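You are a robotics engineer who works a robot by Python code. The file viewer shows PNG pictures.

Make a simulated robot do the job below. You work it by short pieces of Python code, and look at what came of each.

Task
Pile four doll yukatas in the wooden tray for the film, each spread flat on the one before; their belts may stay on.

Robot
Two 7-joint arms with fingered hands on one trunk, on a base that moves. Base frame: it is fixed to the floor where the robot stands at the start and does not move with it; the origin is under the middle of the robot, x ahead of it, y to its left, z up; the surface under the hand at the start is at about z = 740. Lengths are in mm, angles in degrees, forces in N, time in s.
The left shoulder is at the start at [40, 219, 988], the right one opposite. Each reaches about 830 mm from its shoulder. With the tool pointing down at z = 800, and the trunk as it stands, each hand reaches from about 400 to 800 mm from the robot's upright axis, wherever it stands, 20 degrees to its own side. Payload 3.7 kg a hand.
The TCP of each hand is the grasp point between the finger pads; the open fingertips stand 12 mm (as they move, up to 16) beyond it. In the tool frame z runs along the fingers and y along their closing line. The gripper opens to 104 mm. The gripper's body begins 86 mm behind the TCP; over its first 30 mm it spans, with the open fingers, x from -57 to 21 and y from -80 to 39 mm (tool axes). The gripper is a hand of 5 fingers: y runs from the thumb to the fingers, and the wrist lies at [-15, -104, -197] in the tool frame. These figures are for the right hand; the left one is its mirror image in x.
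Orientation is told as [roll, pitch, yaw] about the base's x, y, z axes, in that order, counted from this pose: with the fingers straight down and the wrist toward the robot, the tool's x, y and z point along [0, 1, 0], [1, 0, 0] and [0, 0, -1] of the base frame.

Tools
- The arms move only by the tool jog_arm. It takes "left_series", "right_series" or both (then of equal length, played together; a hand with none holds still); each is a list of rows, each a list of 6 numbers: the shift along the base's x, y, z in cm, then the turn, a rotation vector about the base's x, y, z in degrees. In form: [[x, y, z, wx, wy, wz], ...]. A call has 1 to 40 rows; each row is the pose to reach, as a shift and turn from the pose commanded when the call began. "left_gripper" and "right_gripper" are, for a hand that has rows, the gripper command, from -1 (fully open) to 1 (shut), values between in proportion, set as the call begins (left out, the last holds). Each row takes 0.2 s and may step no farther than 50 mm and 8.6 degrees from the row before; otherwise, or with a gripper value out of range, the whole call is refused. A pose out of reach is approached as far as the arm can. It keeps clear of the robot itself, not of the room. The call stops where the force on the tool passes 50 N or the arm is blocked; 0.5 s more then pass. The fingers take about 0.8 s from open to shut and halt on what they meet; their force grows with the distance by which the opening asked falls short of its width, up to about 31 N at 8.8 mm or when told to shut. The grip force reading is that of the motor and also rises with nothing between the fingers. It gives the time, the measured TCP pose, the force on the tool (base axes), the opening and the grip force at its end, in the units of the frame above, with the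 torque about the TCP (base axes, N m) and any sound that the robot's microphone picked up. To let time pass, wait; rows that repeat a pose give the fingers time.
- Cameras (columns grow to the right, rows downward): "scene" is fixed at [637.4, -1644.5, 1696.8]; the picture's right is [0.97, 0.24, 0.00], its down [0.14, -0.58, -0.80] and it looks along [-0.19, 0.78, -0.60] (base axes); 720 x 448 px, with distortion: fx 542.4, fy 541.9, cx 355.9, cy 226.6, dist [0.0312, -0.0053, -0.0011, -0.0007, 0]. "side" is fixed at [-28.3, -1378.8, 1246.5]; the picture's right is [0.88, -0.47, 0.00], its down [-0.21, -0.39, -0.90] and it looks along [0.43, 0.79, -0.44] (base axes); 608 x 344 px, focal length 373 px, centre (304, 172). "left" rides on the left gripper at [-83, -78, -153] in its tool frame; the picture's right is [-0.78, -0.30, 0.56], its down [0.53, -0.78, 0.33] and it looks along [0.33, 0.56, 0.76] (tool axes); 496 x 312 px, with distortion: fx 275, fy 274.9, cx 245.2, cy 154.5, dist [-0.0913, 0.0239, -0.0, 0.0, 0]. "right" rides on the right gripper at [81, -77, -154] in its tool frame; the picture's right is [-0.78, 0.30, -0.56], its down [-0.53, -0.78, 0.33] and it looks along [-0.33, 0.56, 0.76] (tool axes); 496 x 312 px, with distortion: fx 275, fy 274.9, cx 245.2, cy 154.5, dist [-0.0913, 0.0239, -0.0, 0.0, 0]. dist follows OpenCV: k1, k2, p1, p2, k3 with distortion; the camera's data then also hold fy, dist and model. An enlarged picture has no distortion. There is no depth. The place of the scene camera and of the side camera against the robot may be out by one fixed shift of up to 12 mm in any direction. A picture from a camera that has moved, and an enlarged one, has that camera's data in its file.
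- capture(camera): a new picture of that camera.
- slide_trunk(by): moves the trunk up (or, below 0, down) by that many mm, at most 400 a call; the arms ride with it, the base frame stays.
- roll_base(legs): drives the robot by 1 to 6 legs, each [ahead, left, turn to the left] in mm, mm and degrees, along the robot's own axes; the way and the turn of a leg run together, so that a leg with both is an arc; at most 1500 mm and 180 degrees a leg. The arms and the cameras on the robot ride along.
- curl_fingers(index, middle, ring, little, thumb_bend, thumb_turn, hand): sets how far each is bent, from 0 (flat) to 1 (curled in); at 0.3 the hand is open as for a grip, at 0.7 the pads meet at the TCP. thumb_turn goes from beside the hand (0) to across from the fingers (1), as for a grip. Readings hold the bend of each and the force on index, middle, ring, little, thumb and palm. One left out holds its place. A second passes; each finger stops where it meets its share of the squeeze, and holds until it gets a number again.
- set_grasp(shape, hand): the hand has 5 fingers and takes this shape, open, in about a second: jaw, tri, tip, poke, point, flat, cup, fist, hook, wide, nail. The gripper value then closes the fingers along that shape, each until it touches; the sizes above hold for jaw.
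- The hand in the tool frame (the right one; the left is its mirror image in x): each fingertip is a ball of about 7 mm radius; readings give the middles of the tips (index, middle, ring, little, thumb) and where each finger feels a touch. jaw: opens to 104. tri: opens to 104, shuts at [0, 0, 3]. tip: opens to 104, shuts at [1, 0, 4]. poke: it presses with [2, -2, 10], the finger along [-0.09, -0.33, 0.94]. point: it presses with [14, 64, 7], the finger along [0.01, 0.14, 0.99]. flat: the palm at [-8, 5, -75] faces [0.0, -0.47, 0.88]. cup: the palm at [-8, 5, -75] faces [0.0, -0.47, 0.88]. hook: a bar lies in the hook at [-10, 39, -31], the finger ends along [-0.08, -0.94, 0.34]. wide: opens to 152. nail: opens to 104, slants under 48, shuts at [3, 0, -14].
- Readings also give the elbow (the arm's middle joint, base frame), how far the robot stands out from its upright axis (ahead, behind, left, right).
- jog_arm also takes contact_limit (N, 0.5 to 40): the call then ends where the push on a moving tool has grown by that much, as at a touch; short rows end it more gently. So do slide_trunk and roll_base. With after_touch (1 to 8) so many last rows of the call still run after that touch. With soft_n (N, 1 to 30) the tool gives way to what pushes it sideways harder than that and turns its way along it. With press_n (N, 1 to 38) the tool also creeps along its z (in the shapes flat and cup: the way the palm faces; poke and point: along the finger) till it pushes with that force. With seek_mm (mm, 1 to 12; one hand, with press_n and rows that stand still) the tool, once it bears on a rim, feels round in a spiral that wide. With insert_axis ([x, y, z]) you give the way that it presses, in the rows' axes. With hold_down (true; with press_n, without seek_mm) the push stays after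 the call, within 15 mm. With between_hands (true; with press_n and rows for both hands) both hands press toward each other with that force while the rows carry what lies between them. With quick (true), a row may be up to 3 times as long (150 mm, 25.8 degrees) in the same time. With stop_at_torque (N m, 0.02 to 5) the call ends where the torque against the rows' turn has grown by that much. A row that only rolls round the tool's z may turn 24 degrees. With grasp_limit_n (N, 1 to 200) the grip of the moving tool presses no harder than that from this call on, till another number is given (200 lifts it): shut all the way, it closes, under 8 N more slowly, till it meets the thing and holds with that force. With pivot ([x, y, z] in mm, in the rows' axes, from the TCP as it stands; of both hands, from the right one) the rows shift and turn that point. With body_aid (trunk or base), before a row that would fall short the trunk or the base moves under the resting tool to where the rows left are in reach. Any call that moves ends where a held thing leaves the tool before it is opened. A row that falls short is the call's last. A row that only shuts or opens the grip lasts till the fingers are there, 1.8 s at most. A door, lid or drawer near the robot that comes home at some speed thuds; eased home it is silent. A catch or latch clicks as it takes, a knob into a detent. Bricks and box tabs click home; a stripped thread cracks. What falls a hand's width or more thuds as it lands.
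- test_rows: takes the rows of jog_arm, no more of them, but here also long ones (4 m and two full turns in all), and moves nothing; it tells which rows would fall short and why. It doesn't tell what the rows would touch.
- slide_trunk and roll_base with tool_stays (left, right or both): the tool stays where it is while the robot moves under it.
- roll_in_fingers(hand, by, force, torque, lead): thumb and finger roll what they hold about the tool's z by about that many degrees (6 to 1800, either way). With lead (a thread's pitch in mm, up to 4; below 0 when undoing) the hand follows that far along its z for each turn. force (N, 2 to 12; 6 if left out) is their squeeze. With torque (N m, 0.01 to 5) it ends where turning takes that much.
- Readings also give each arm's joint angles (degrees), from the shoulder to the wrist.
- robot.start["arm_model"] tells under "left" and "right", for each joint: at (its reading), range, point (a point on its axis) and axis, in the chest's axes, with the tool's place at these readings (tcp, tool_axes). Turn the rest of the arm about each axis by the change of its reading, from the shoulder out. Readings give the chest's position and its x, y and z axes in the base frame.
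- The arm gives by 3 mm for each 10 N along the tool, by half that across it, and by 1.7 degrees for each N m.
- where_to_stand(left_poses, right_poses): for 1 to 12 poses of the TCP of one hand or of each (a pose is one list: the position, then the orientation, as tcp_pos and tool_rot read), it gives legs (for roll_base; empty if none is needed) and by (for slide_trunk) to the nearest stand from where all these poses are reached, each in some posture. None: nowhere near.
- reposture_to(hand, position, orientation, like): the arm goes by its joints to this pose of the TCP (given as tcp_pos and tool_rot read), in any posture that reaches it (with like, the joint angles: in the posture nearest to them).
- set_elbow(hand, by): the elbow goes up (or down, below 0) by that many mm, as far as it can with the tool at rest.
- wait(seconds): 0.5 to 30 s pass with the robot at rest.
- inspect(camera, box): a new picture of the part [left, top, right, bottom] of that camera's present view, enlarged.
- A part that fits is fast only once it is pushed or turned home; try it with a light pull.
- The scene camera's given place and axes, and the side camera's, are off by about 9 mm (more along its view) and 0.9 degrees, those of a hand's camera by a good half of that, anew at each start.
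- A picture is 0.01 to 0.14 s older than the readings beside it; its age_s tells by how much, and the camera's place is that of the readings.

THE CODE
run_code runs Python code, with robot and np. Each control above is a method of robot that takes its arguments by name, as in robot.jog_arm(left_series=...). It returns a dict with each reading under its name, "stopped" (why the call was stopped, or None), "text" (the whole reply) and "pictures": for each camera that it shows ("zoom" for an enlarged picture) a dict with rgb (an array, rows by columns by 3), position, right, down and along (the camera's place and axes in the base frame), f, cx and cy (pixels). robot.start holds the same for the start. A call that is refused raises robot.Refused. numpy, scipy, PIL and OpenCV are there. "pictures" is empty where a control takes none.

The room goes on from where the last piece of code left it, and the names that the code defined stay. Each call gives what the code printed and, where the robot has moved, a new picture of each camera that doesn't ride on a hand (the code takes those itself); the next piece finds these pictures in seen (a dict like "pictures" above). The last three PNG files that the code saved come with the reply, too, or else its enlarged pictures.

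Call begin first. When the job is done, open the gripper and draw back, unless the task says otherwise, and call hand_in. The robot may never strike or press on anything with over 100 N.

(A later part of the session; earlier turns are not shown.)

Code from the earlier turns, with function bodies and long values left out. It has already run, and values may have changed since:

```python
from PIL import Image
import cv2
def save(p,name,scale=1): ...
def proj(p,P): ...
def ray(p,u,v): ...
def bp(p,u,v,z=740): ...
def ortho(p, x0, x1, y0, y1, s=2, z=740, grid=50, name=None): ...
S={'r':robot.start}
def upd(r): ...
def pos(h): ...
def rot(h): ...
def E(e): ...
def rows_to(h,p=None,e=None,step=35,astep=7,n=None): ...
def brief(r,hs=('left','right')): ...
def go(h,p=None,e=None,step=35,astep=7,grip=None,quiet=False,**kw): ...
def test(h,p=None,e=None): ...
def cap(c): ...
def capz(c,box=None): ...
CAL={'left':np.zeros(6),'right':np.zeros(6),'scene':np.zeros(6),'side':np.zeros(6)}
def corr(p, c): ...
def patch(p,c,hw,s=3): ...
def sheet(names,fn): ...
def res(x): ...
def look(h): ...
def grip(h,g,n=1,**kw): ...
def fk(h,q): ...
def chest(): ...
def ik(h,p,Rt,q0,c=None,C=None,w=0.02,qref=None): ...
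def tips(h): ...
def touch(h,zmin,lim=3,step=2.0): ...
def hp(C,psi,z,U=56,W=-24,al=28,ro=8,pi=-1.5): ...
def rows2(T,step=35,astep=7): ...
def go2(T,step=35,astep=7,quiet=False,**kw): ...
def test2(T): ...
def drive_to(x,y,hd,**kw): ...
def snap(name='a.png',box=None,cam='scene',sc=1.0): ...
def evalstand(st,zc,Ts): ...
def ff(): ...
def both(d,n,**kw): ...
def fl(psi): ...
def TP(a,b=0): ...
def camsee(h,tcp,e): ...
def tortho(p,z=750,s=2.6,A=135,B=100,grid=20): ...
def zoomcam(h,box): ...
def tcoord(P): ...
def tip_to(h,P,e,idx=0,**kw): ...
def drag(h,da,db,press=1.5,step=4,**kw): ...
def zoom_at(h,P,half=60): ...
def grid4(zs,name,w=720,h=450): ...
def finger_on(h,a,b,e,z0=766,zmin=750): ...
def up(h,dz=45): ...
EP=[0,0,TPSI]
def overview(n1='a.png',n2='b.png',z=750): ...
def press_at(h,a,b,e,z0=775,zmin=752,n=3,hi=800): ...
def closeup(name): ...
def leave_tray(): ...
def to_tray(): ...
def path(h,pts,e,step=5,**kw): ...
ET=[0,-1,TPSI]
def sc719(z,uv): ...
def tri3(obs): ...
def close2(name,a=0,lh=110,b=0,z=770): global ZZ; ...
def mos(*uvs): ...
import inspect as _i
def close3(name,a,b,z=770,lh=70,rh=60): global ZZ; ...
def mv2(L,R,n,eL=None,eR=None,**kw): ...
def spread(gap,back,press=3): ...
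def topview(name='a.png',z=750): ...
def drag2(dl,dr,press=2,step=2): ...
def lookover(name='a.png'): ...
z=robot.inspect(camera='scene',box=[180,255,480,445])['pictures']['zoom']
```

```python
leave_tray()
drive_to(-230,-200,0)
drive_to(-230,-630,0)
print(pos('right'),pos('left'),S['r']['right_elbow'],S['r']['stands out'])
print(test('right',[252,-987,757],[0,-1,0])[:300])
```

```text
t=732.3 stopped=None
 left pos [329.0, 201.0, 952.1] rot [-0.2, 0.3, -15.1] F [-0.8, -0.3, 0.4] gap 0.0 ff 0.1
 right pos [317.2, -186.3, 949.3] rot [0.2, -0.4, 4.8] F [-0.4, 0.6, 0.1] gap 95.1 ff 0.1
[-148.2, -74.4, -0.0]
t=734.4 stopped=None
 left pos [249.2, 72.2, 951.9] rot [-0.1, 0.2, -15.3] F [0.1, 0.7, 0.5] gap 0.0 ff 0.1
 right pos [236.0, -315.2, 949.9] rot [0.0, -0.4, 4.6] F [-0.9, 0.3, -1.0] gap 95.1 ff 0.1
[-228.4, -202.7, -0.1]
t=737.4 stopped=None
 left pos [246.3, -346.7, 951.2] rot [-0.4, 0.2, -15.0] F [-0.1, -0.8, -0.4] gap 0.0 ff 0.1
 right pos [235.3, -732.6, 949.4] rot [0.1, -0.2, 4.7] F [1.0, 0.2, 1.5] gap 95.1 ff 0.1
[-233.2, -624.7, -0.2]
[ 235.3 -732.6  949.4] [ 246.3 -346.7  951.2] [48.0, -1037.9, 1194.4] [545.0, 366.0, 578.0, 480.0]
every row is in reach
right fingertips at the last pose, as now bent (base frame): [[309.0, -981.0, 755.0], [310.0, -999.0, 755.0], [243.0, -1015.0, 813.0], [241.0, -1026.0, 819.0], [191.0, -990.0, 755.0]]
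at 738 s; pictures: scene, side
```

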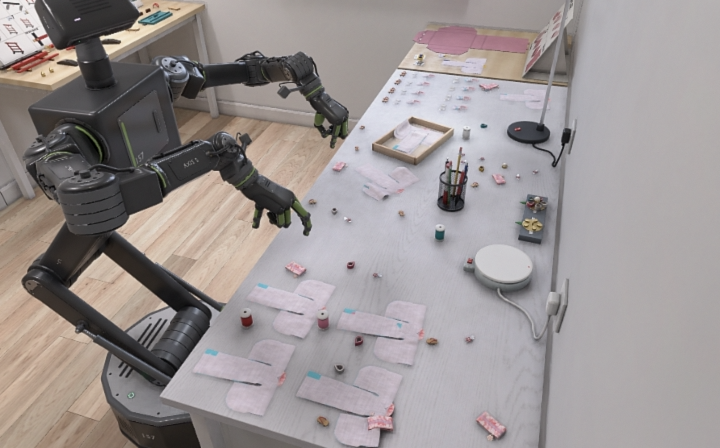

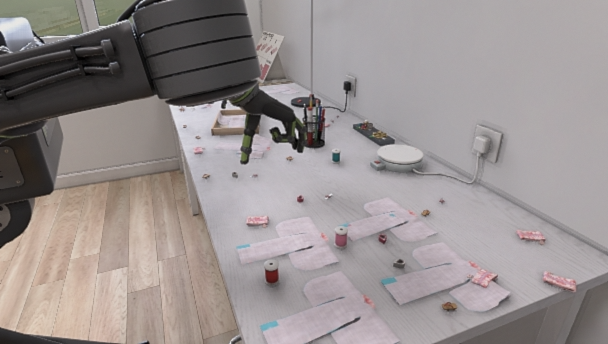

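```python
r=go('right',[240,-860,900],[0,-1,0],step=25,grip=-0.1); print(r['right_elbow'])
if r['right_elbow'][1]>-1160:
    r=go('right',[230,-1040,880],[0,-1,0],step=25) if False else go('right',[235,-1000,880],[0,-1,0],step=25); print(r['right_elbow'])
p=look('right'); pF=p
im=ortho(p,100,360,-1110,-840,s=3.2,z=742.5,grid=20)
Image.fromarray(np.hstack([im,cv2.resize(np.asarray(p['rgb']).astype(np.uint8),(496,im.shape[0]))[:, :0]])).save('a.png')
```

```text
t=741.6 stopped=None
 right pos [239.1, -862.5, 899.9] rot [0.3, -0.9, 0.0] F [-1.0, -0.2, 0.8] gap 56.5 ff 0.1
[-30.7, -1116.4, 1152.4]
t=743.4 stopped=None
 right pos [232.5, -999.4, 879.0] rot [-0.3, -1.0, 0.0] F [-0.1, 0.2, -0.9] gap 56.5 ff 0.0
[-128.6, -1154.6, 1132.8]
at 743 s; pictures: scene, side, a.png
```

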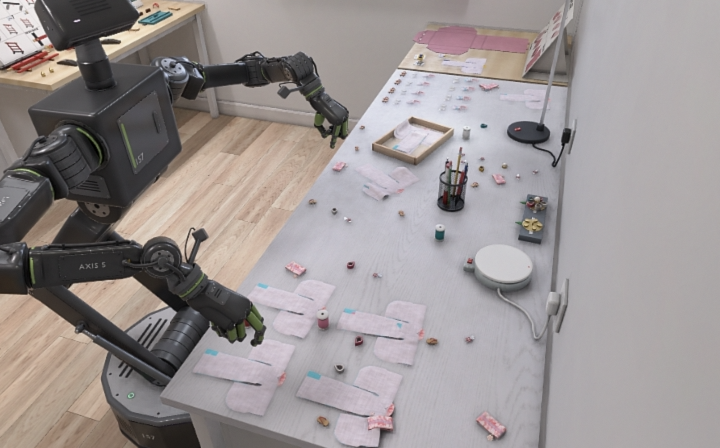

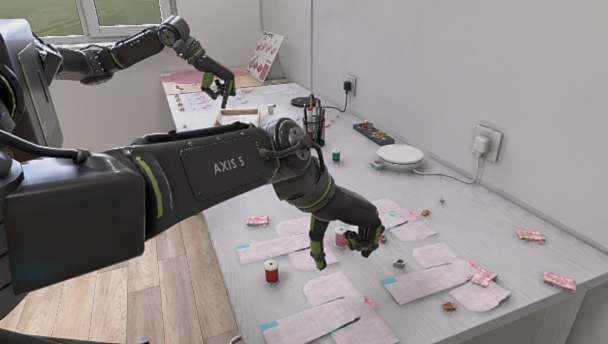

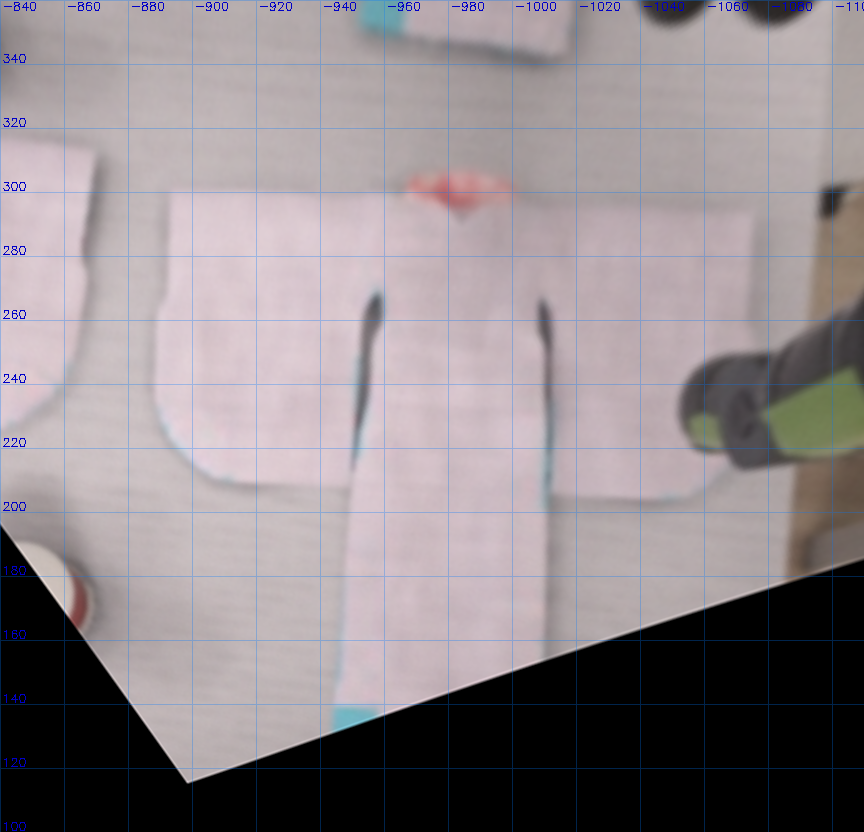

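```python
EF=[0,-1,-2.2]
r=go('right',[238.5,-980,790],EF,step=15,quiet=True)
r=go('right',[238.5,-980,757],EF,step=5)
r=upd(robot.jog_arm(right_series=[[0]*6]*5,press_n=6)); brief(r,('right',)); print(np.round(tips('right')[[0,1,4]],1).tolist())
r=upd(robot.jog_arm(right_series=[[0]*6]*3,right_gripper=0.3,press_n=6,grasp_limit_n=200)); brief(r,('right',)); print(np.round(tips('right')[[0,1,4]],1).tolist())
r=upd(robot.jog_arm(right_series=[[0]*6]*3,right_gripper=1,press_n=2,grasp_limit_n=8)); brief(r,('right',)); print(np.round(tips('right')[[0,1,4]],1).tolist())
def view3(P,name='a.png',h1=55,h2=60):
    z2=zoom_at('right',P,240); z3=zoom_at('scene',P,h1) if False else None
    ims=[cap('right')]
    for c,hh,W,H in (('scene',h1,720,448),('side',h2,608,344)):
        pc=cap(c); uv=proj(corr(pc,CAL[c]),np.array(P,float)); hw=hh; hv=hh*0.625
        u=np.clip(uv[0],hw,W-hw); v=np.clip(uv[1],hv,H-hv)
        ims.append(robot.inspect(camera=c,box=[int(u-hw),int(v-hv),int(u+hw),int(v+hv)])['pictures']['zoom'])
    grid4([cap('left')]+ims,name)
view3([238,-980,760],h1=75,h2=85)
```

```text
t=747.2 stopped=None
 right pos [238.6, -979.2, 758.1] rot [-0.2, -1.0, -2.1] F [0.4, 0.6, -0.1] gap 56.5 ff 0.0
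t=748.6 stopped=None
 right pos [238.8, -980.2, 754.7] rot [0.1, -1.1, -2.1] F [-0.2, 0.3, 8.1] gap 59.3 ff 0.1
[[275.6, -973.7, 751.0], [273.7, -990.4, 751.3], [201.9, -978.6, 750.6]]
t=749.9 stopped=stopped in row 3 (right hand): the held thing left the tool; the commanded pose is now the measured one
 right pos [239.1, -980.0, 754.3] rot [0.2, -1.4, -2.1] F [1.4, -0.1, 5.9] gap 34.7 ff 0.0
[[267.9, -972.4, 750.2], [264.8, -989.8, 751.2], [216.3, -979.2, 750.9]]
t=751.2 stopped=None
 right pos [238.3, -979.0, 754.0] rot [0.2, -1.3, -2.1] F [0.0, -0.2, 2.1] gap 10.0 ff 0.1
[[247.7, -970.0, 749.4], [249.3, -989.2, 750.5], [222.0, -978.1, 751.0]]
at 752 s; pictures: scene, side, a.png
```

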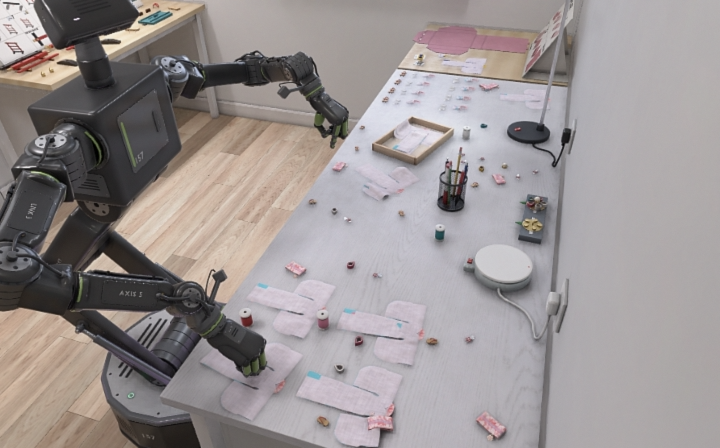

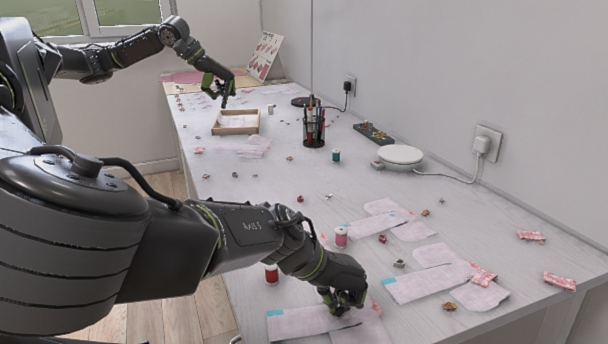

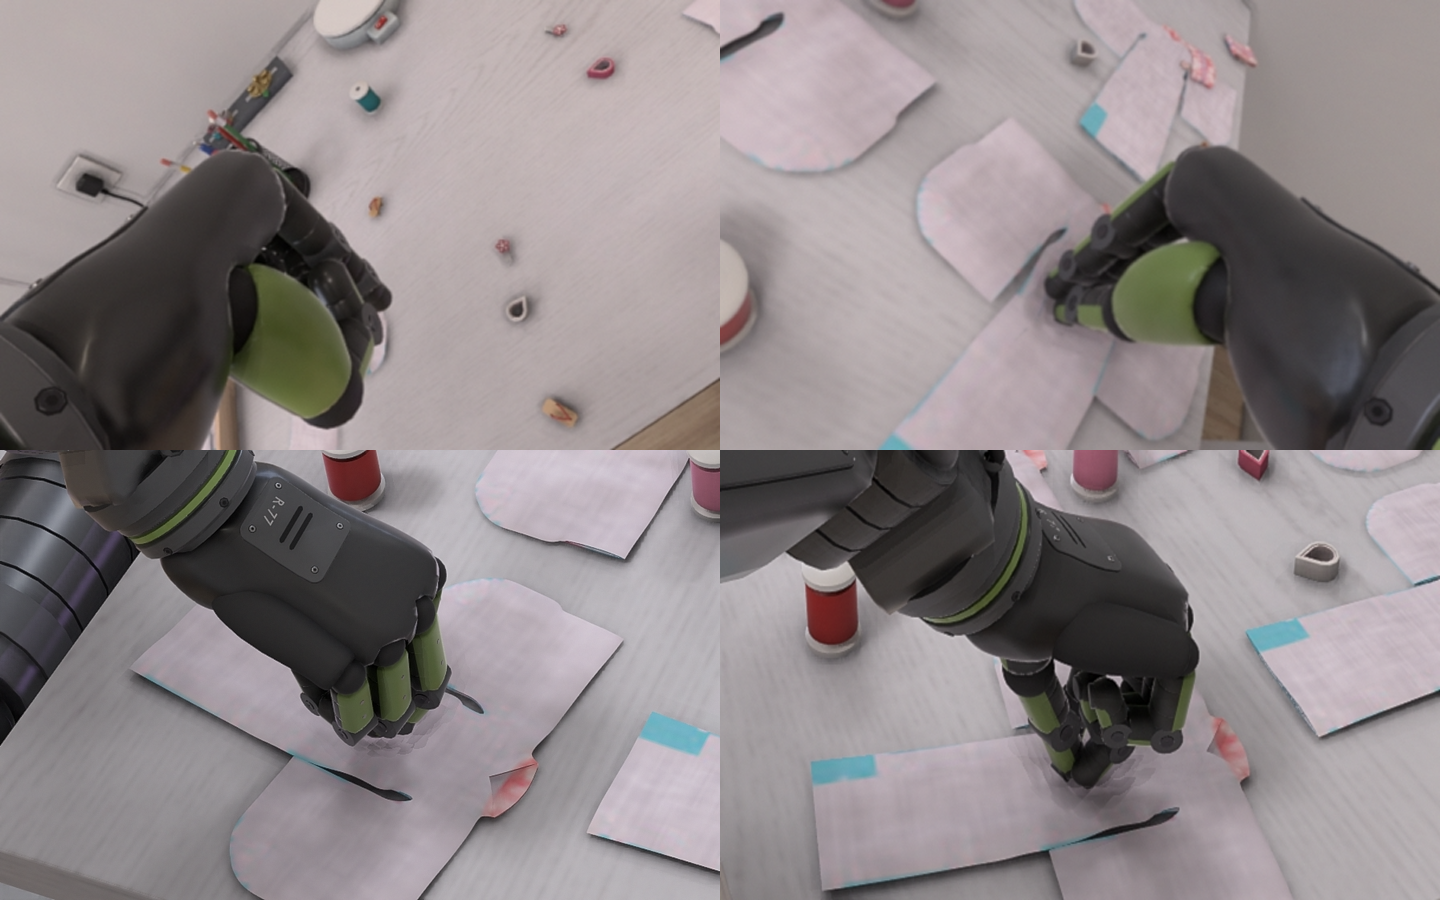

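```python
print(S['r']['right_ft_torque'])
r=go('right',pos('right')+[0,0,14],None,step=4,quiet=True)
r=go('right',[235,-1000,880],[0,-1,0],step=20,grip=-0.1,grasp_limit_n=200)
p=look('right'); pF=p
im=ortho(p,100,360,-1130,-840,s=3.2,z=742.5,grid=20,name='a.png')
```

```text
[0.03, 0.05, -0.01]
t=755.7 stopped=None
 right pos [233.4, -1000.7, 880.8] rot [0.0, -1.1, 0.2] F [-0.1, 0.7, 0.5] gap 56.4 ff 0.0
at 756 s; pictures: scene, side, a.png
```

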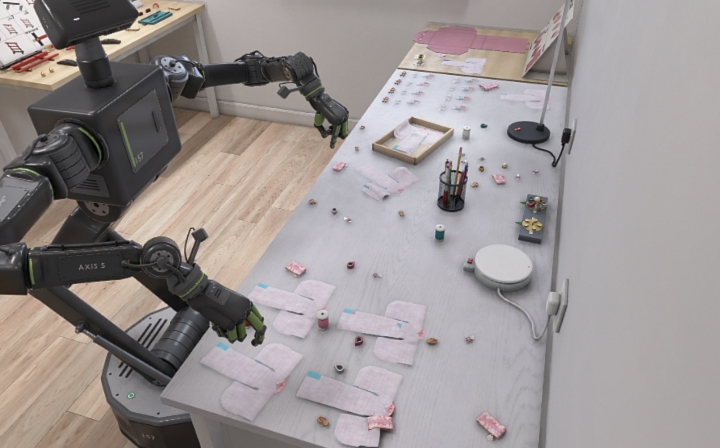

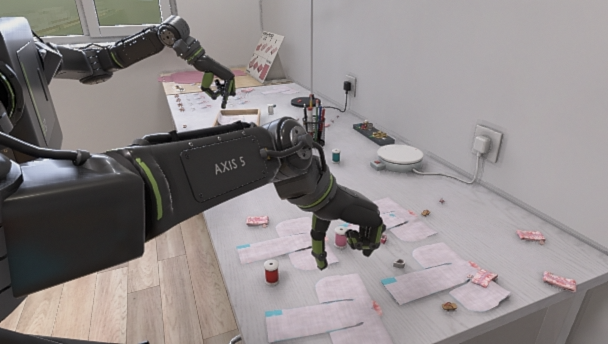

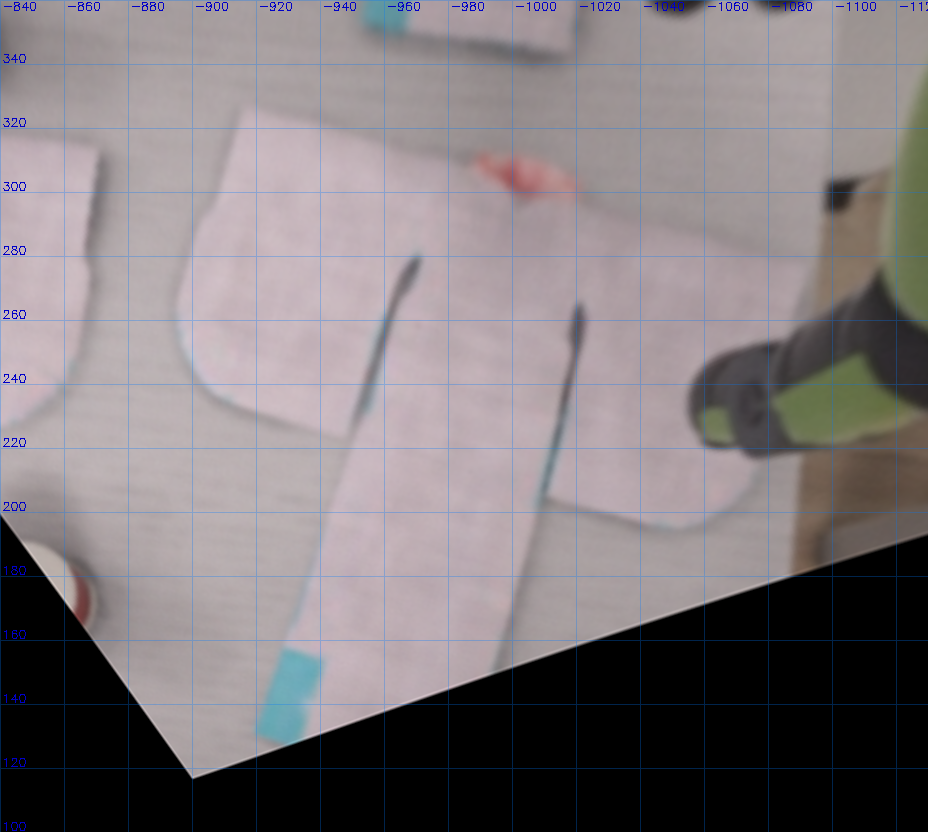

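```python
EF=[0,0,-15.4]
r=go('right',[242.4,-985.6,790],EF,step=15,quiet=True,grip=-0.25)
r=go('right',[242.4,-985.6,757],EF,step=5)
def mt(n=5):
    T=[];F=[]
    for i in range(n):
        r=upd(robot.wait(seconds=0.5)); T.append(r['right_ft_torque']); F.append(r['right_contact_force'])
    return np.round(np.mean(F,0),2),np.round(np.mean(T,0),3),np.round(np.std(T,0),3)
print('free',mt(3))
r=upd(robot.jog_arm(right_series=[[0]*6]*6,press_n=9)); brief(r,('right',)); print(np.round(tips('right')[[0,1,4]],1).tolist())
print('pressed',mt(3))
```

```text
t=759.2 stopped=None
 right pos [242.1, -987.1, 757.0] rot [-0.2, 0.0, -15.4] F [-0.3, -1.4, 0.1] gap 65.2 ff 0.1
free (array([ 0.2 ,  0.17, -0.13]), array([-0.023, -0.017,  0.003]), array([0.017, 0.017, 0.012]))
t=762.4 stopped=None
 right pos [245.9, -986.8, 753.2] rot [-0.3, -0.4, -15.5] F [-0.9, -1.0, 9.4] gap 65.1 ff 0.1
[[286.8, -989.0, 749.3], [280.7, -1004.8, 749.9], [205.8, -975.1, 750.5]]
pressed (array([-1.2, -1.2,  9. ]), array([-0.08 , -0.123, -0.033]), array([0.028, 0.017, 0.021]))
at 764 s; pictures: scene, side
```

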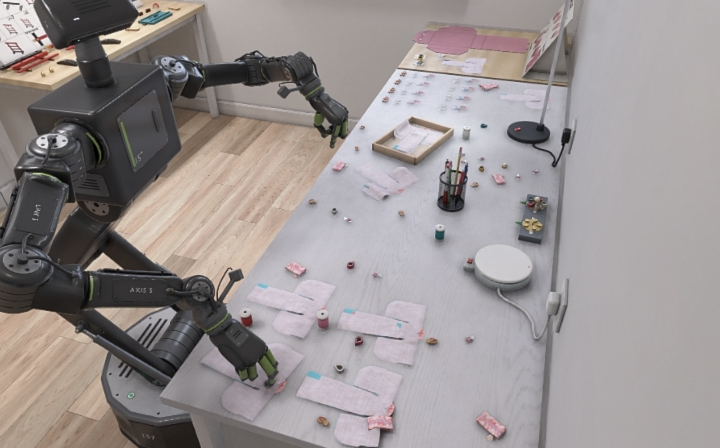

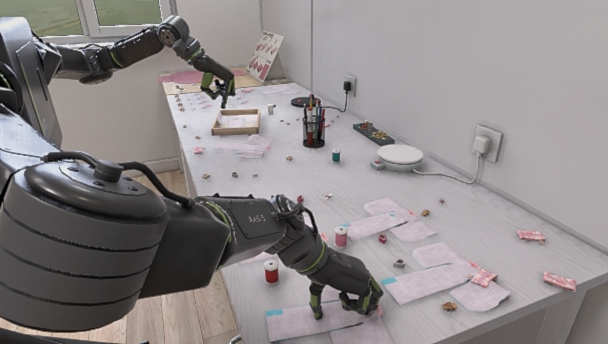

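```python
rv=-0.5*np.r_[fl(-15.4)[1],0]
r=upd(robot.jog_arm(right_series=[[0,0,0,*map(float,rv)]]*3,press_n=9)); brief(r,('right',)); print(r['right_ft_torque'])
r=upd(robot.jog_arm(right_series=[[0]*6]*3,right_gripper=0.15,press_n=9)); brief(r,('right',)); print(np.round(tips('right')[[0,1,4]],1).tolist(),r['right_ft_torque'])
view3([242,-985,760],h1=75,h2=85)
```

```text
t=765.1 stopped=None
 right pos [245.4, -986.3, 753.4] rot [-0.2, -0.5, -15.5] F [-0.1, 0.3, 9.6] gap 54.2 ff 2.9
[0.09, 0.2, -0.04]
t=766.7 stopped=None
 right pos [244.9, -988.2, 751.7] rot [-0.1, -0.7, -15.6] F [1.0, -1.0, 11.6] gap 23.1 ff 1.6
[[261.1, -984.7, 749.2], [258.5, -1001.4, 749.2], [233.1, -983.5, 751.1]] [0.03, 0.04, -0.01]
at 767 s; pictures: scene, side, a.png
```

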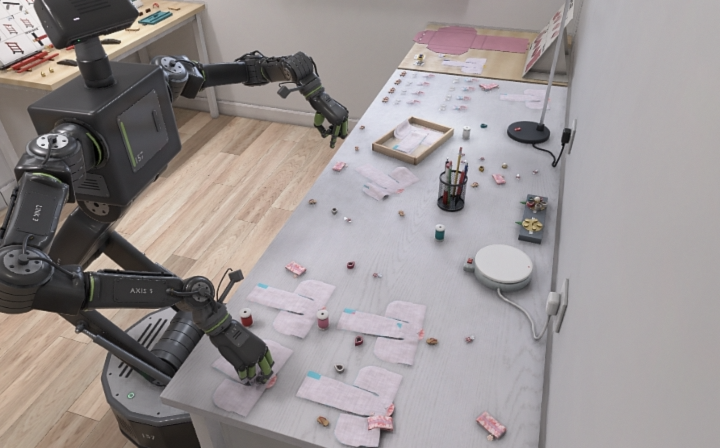

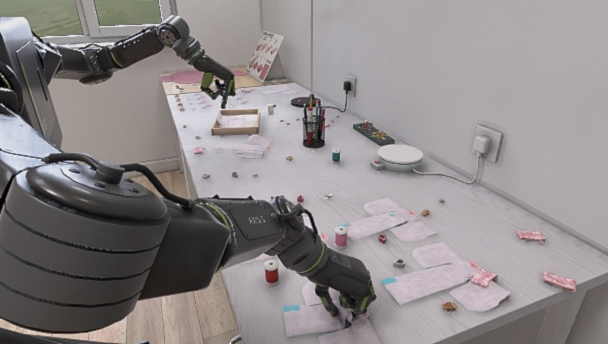

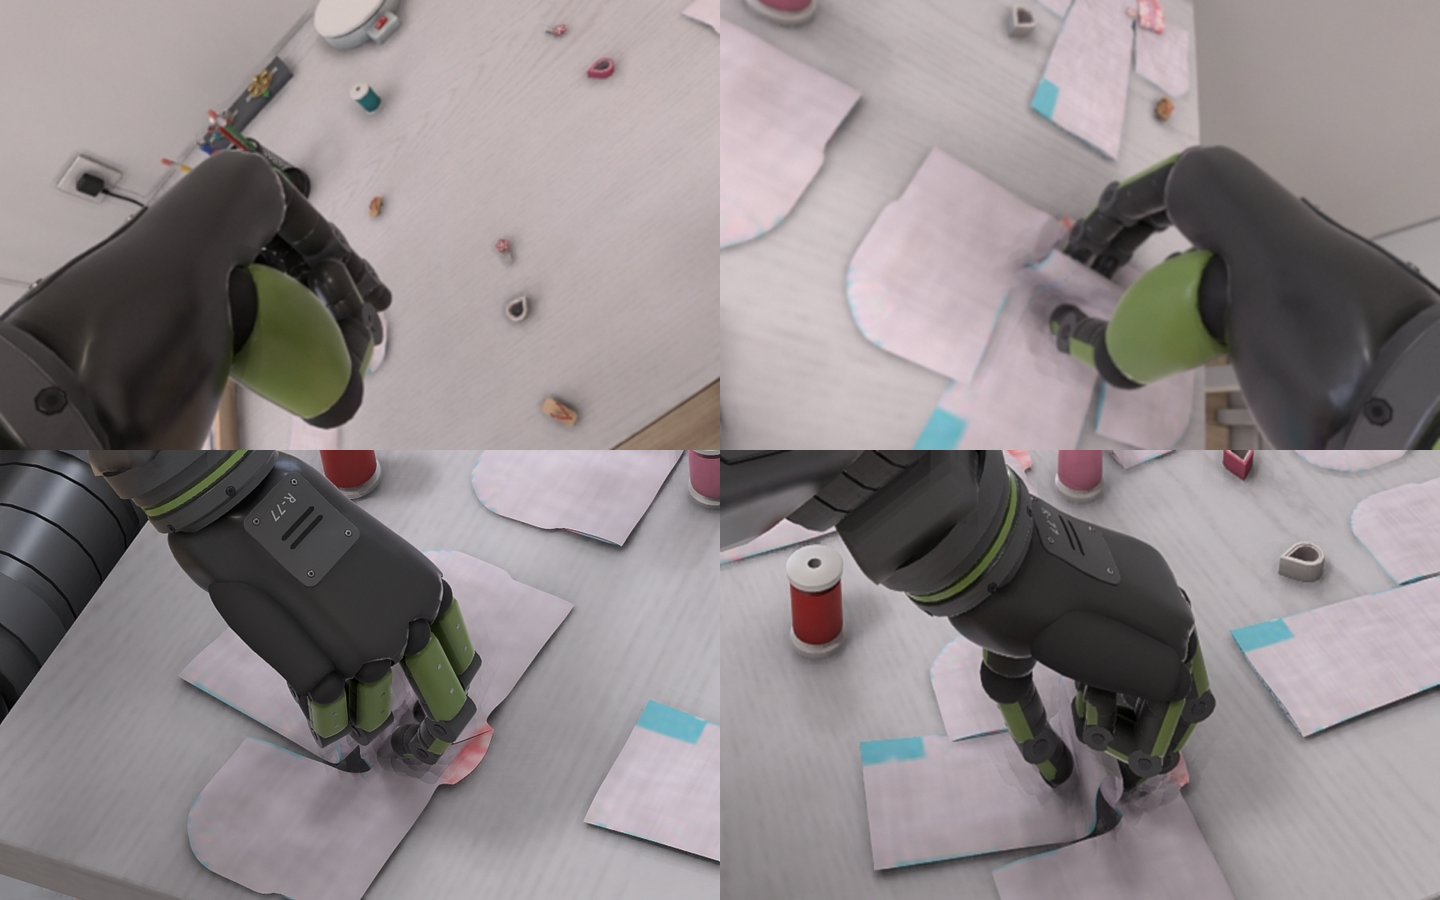

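```python
r=upd(robot.jog_arm(right_series=[[0]*6]*4,right_gripper=1,press_n=2,grasp_limit_n=8)); brief(r,('right',)); print(np.round(tips('right')[[0,1,4]],1).tolist())
r=go('right',pos('right')+[4,0,28],None,step=3); print(np.round(tips('right')[[0,1,4]],1).tolist())
view3([242,-985,770],h1=75,h2=85)
```

```text
t=768.0 stopped=None
 right pos [244.9, -987.6, 752.2] rot [-0.2, -0.4, -15.6] F [0.6, -1.2, 3.7] gap 11.3 ff 8.1
[[255.7, -981.5, 749.9], [251.6, -999.6, 751.1], [238.4, -984.9, 751.7]]
t=770.5 stopped=None
 right pos [246.6, -988.6, 778.6] rot [-0.1, -0.3, -15.5] F [0.1, -0.3, -0.2] gap 5.0 ff 8.2
[[255.7, -982.7, 775.9], [250.9, -998.3, 775.4], [239.2, -986.9, 777.2]]
at 770 s; pictures: scene, side, a.png
```

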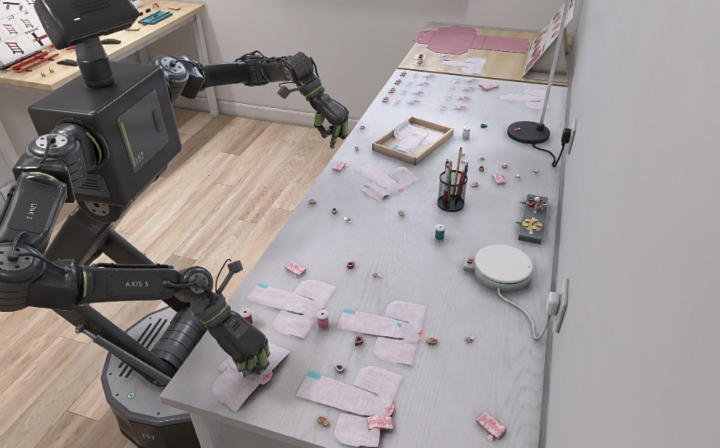

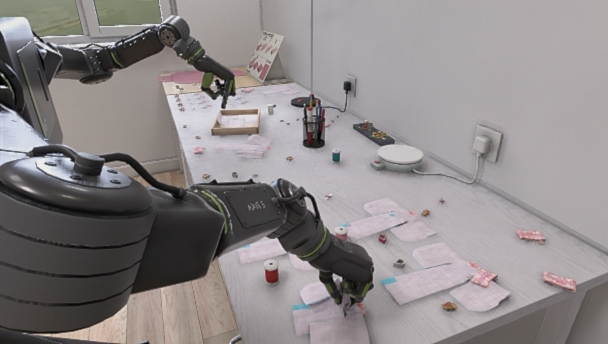

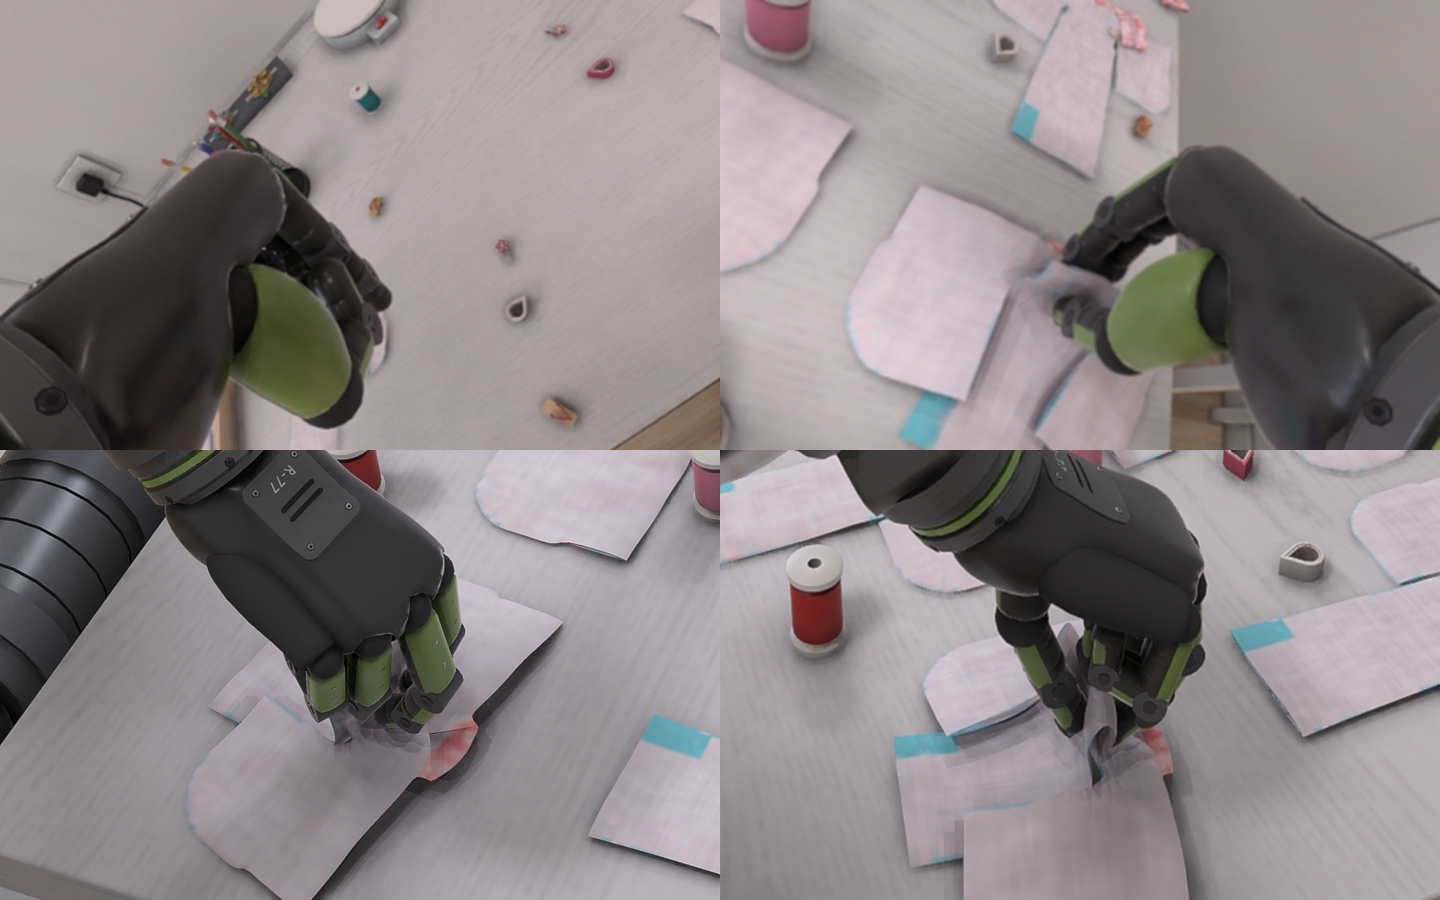

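```python
r=go('right',[255,-990,860],None,step=6)
r=go('right',[255,-980,935],[0,-1,-10],step=12)
view3([255,-980,870],h1=110,h2=130)
```

```text
t=774.0 stopped=None
 right pos [256.0, -990.1, 860.6] rot [-0.1, -0.3, -15.5] F [0.8, 0.2, -0.2] gap 5.0 ff 8.2
t=776.1 stopped=None
 right pos [255.5, -979.0, 933.8] rot [-0.1, -1.0, -9.9] F [1.1, 0.2, -0.4] gap 5.0 ff 7.9
at 776 s; pictures: scene, side, a.png
```

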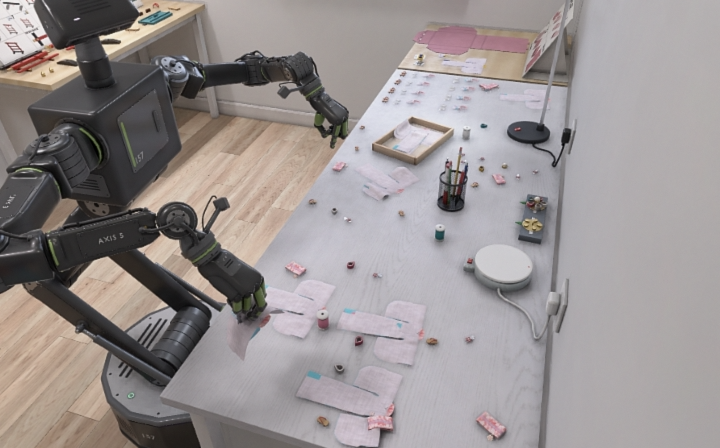

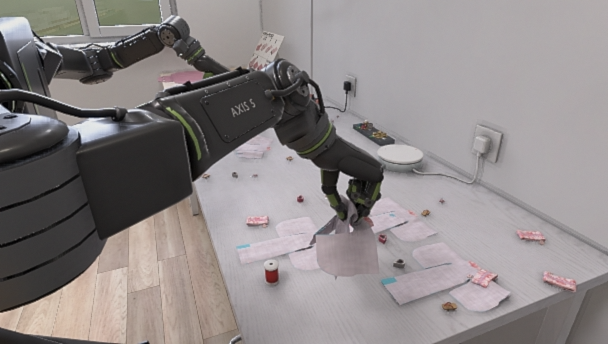

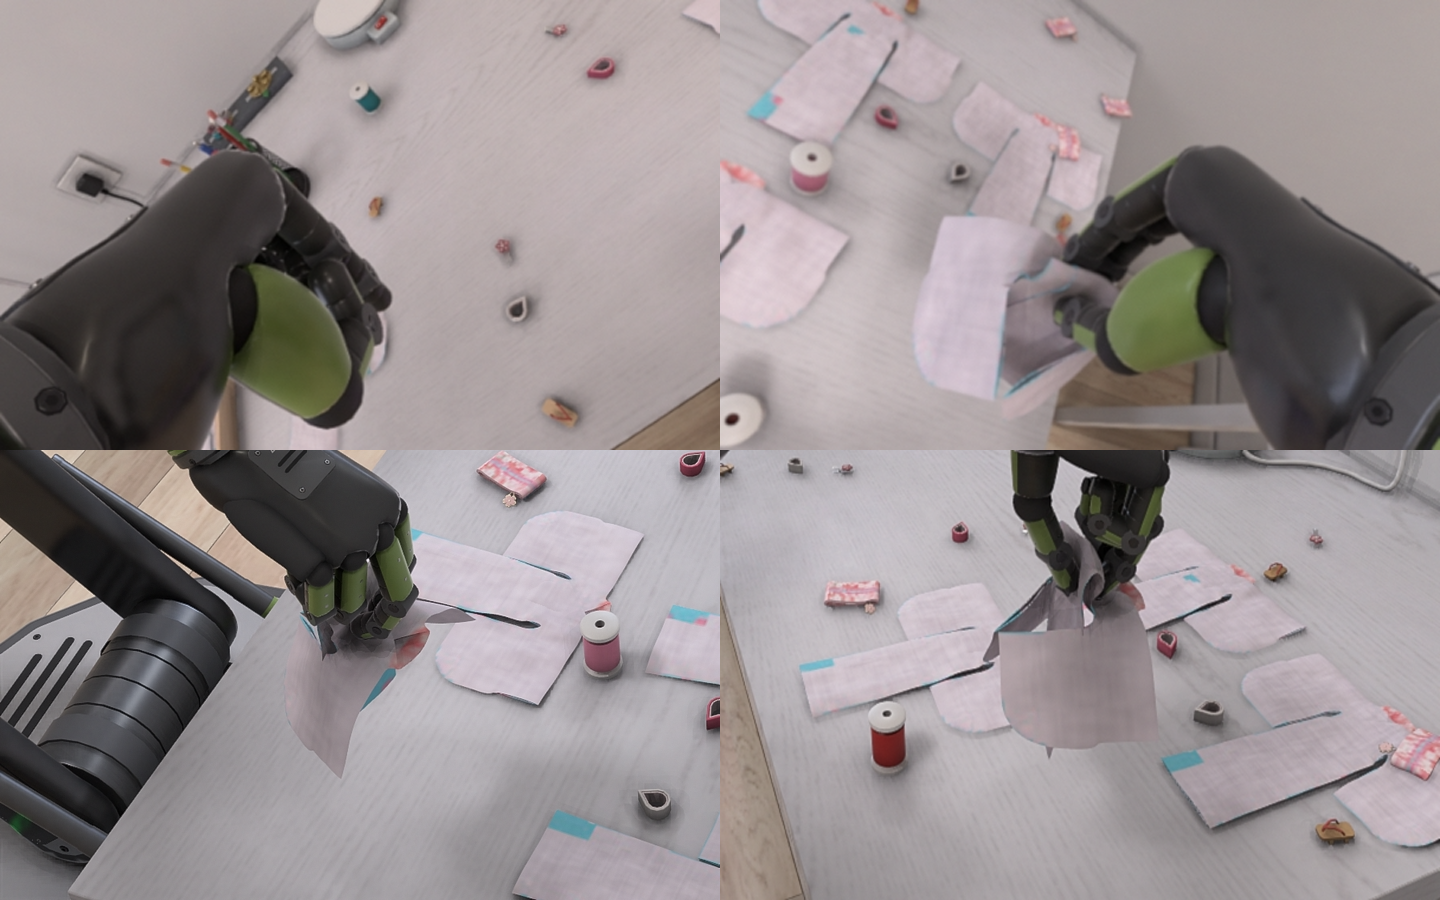

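```python
to_tray()
close2('a.png',-100,170,0,840)
view3([*TP(-100),830],'b.png',h1=60,h2=50)
```

```text
t=783.8 stopped=None
 left pos [327.0, 89.2, 959.4] rot [0.2, 0.2, -10.0] F [-0.7, 0.2, 1.0] gap 0.0 ff 0.0
 right pos [346.0, -251.2, 935.3] rot [0.0, -0.9, 10.0] F [-0.2, 0.3, -0.2] gap 5.0 ff 8.0
[-131.0, -193.9, 0.1]
t=786.6 stopped=None
 left pos [279.2, 330.9, 959.9] rot [0.0, 0.1, 4.7] F [-0.2, -0.7, -0.1] gap 0.0 ff 0.0
 right pos [385.7, 6.6, 935.6] rot [-0.2, -1.0, 24.6] F [0.4, -0.3, 0.5] gap 4.9 ff 8.5
[-93.0, -63.3, 14.6]
t=790.4 stopped=None
 left pos [401.5, 289.8, 870.6] rot [-9.8, -22.3, -60.0] F [0.0, 0.1, 0.2] gap 0.0 ff 0.0
 right pos [377.0, -3.6, 895.6] rot [-0.1, -1.0, 66.4] F [0.5, -0.1, -0.7] gap 4.9 ff 8.2
at 791 s; pictures: scene, side, a.png, b.png
```

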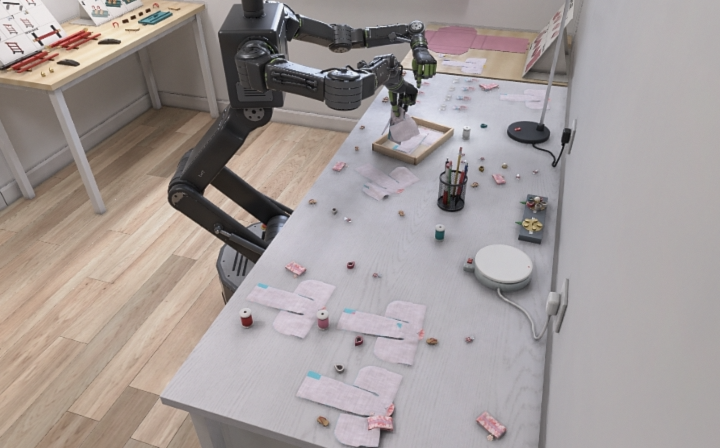

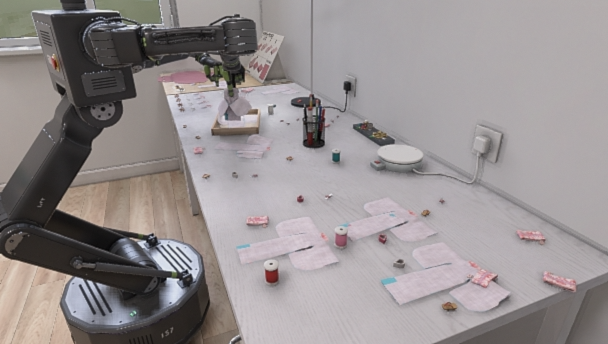

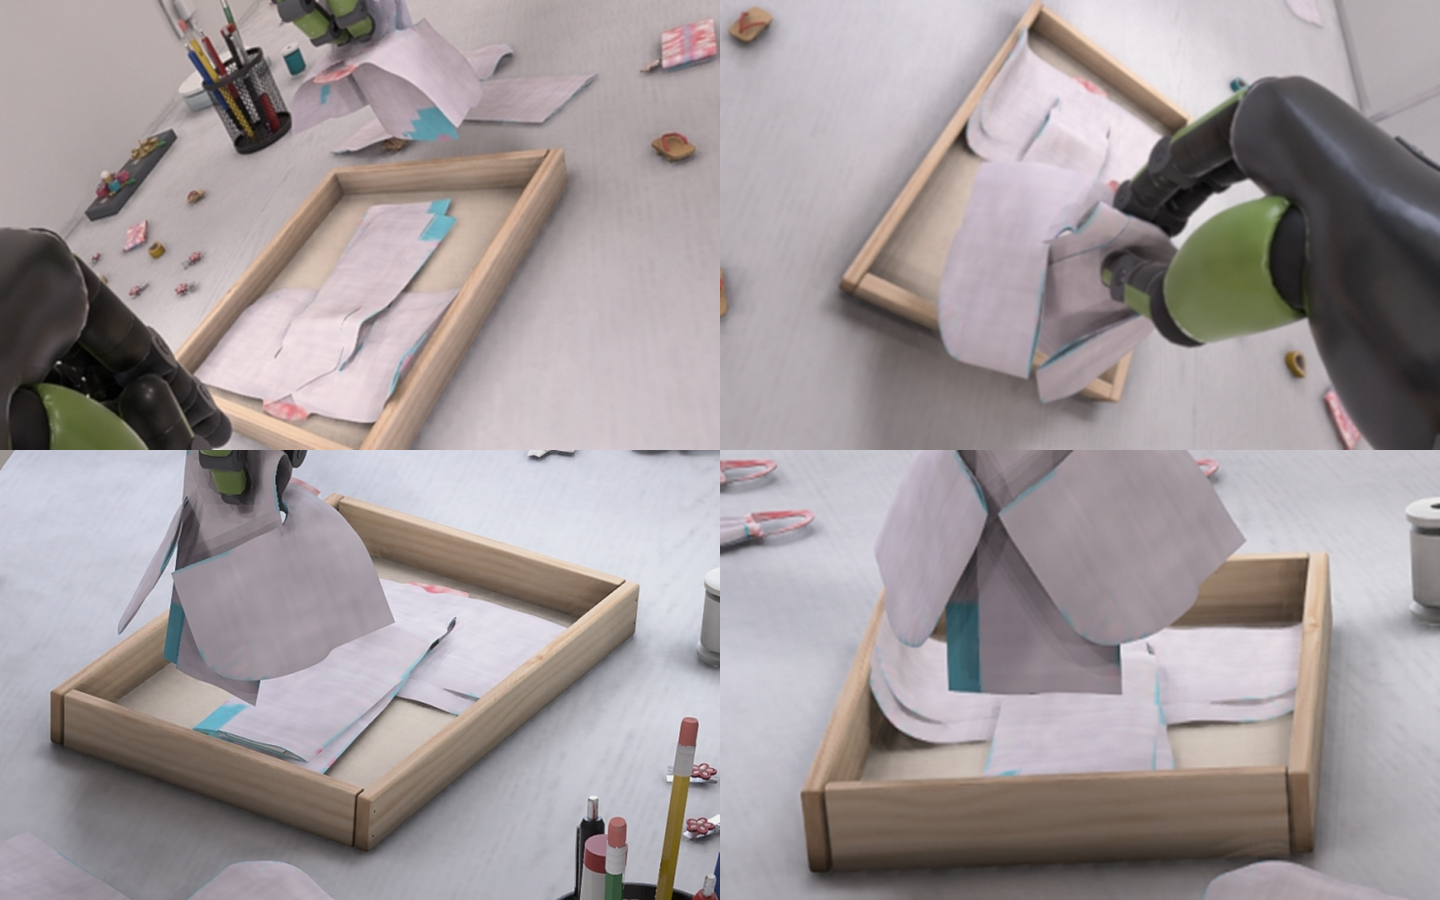

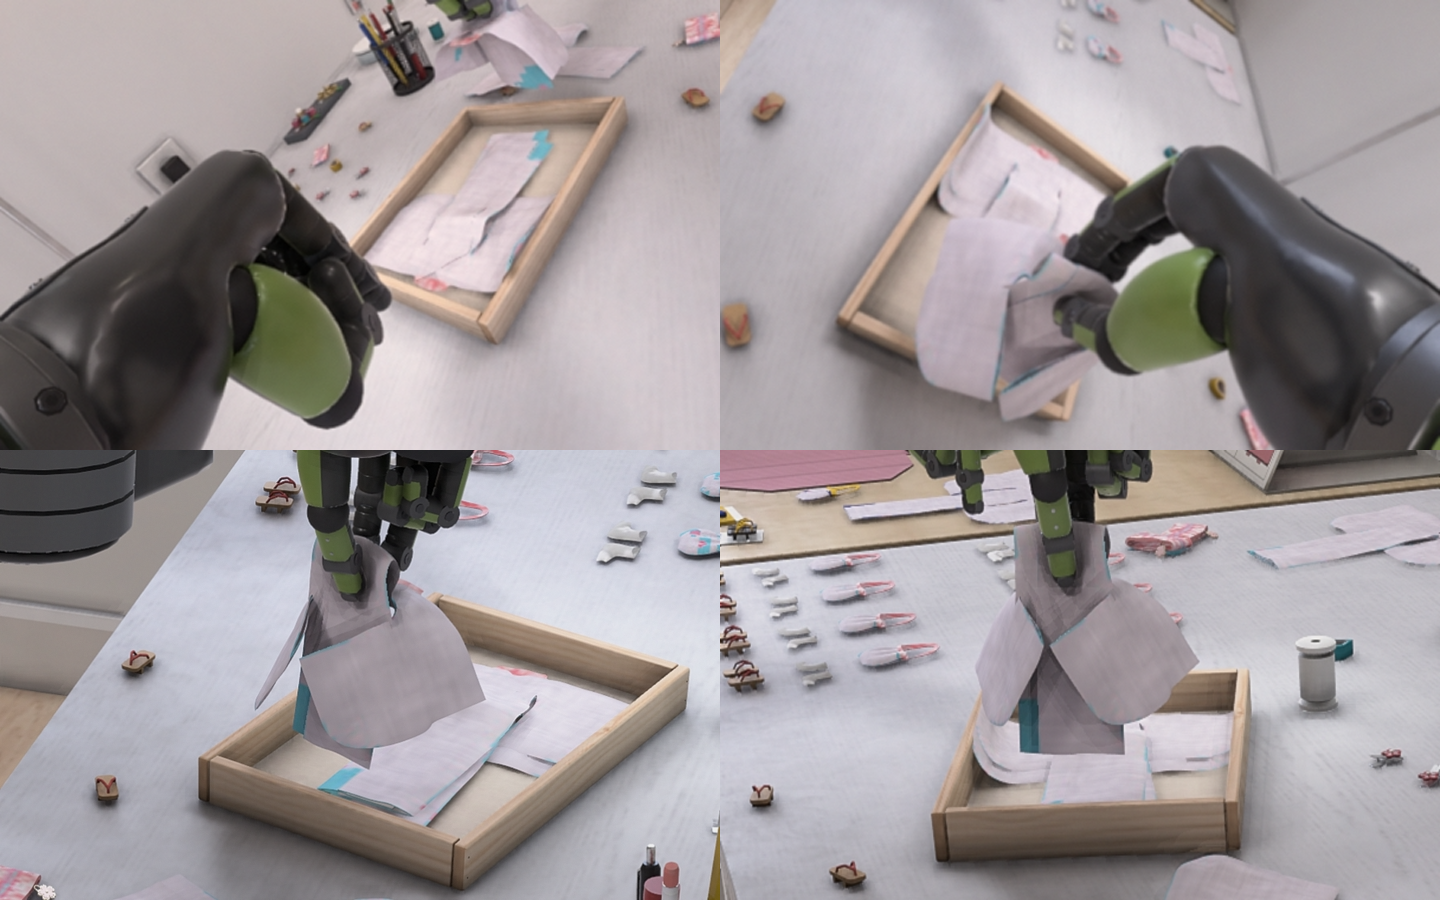

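```python
print('hemL',mos((166,661),(948,690)))
print('hemR',mos((257,705),(1121,694)))
print('Rfront',mos((394,622),(1246,541)))
print('Rrear in',mos((172,574),(1000,515),(1043,400)))
print('Rlow',mos((230,680),(1110,645)))
print('Lfront',mos((458,135),(968,163)))
print('Lrear in',mos((188,500),(987,512),(1030,376)))
print('Llow',mos((119,633),(912,646)))
print(tcoord(pos('right')))
```

```text
hemL (array([-112.2,   36.8,  792.5]), [4.0, 4.6])
hemR (array([-127.5,  -25.8,  795.1]), [1.6, 1.7])
Rfront (array([-82.5, -70.1, 832.4]), [0.1, 0.1])
Rrear in (array([-158.9,    4.3,  865.9]), [3.0, 8.3, 4.0])
Rlow (array([-151.6,  -25.9,  819.1]), [1.7, 1.9])
Lfront (array([-64.9,  66.9, 823.3]), [3.4, 3.5])
Lrear in (array([-147.6,   12.4,  877.2]), [41.7, 34.5, 15.0])
Llow (array([-141.7,   43.7,  817.3]), [2.9, 3.3])
[-100.     0.5  895.6]
at 791 s; pictures: none, as the robot has not moved
```

```python
r=path('right',[[*TP(-140,0),885],[*TP(-140,0),850]],ET,step=6)
r=path('right',[[*TP(-134,0),835],[*TP(-133,0),818]],ET,step=3)
close2('a.png',-120,130,0,780)
```

```text
t=793.9 stopped=None
 right pos [362.1, -41.6, 849.5] rot [0.1, -0.9, 66.9] F [0.4, 0.1, -0.9] gap 4.9 ff 8.2
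 tray coords [-140.7   -0.8  849.5]
t=796.8 stopped=None
 right pos [364.9, -33.8, 818.6] rot [0.1, -0.9, 67.0] F [-1.0, -0.3, -0.6] gap 4.9 ff 8.1
 tray coords [-132.5   -0.3  818.6]
at 797 s; pictures: scene, side, a.png
```

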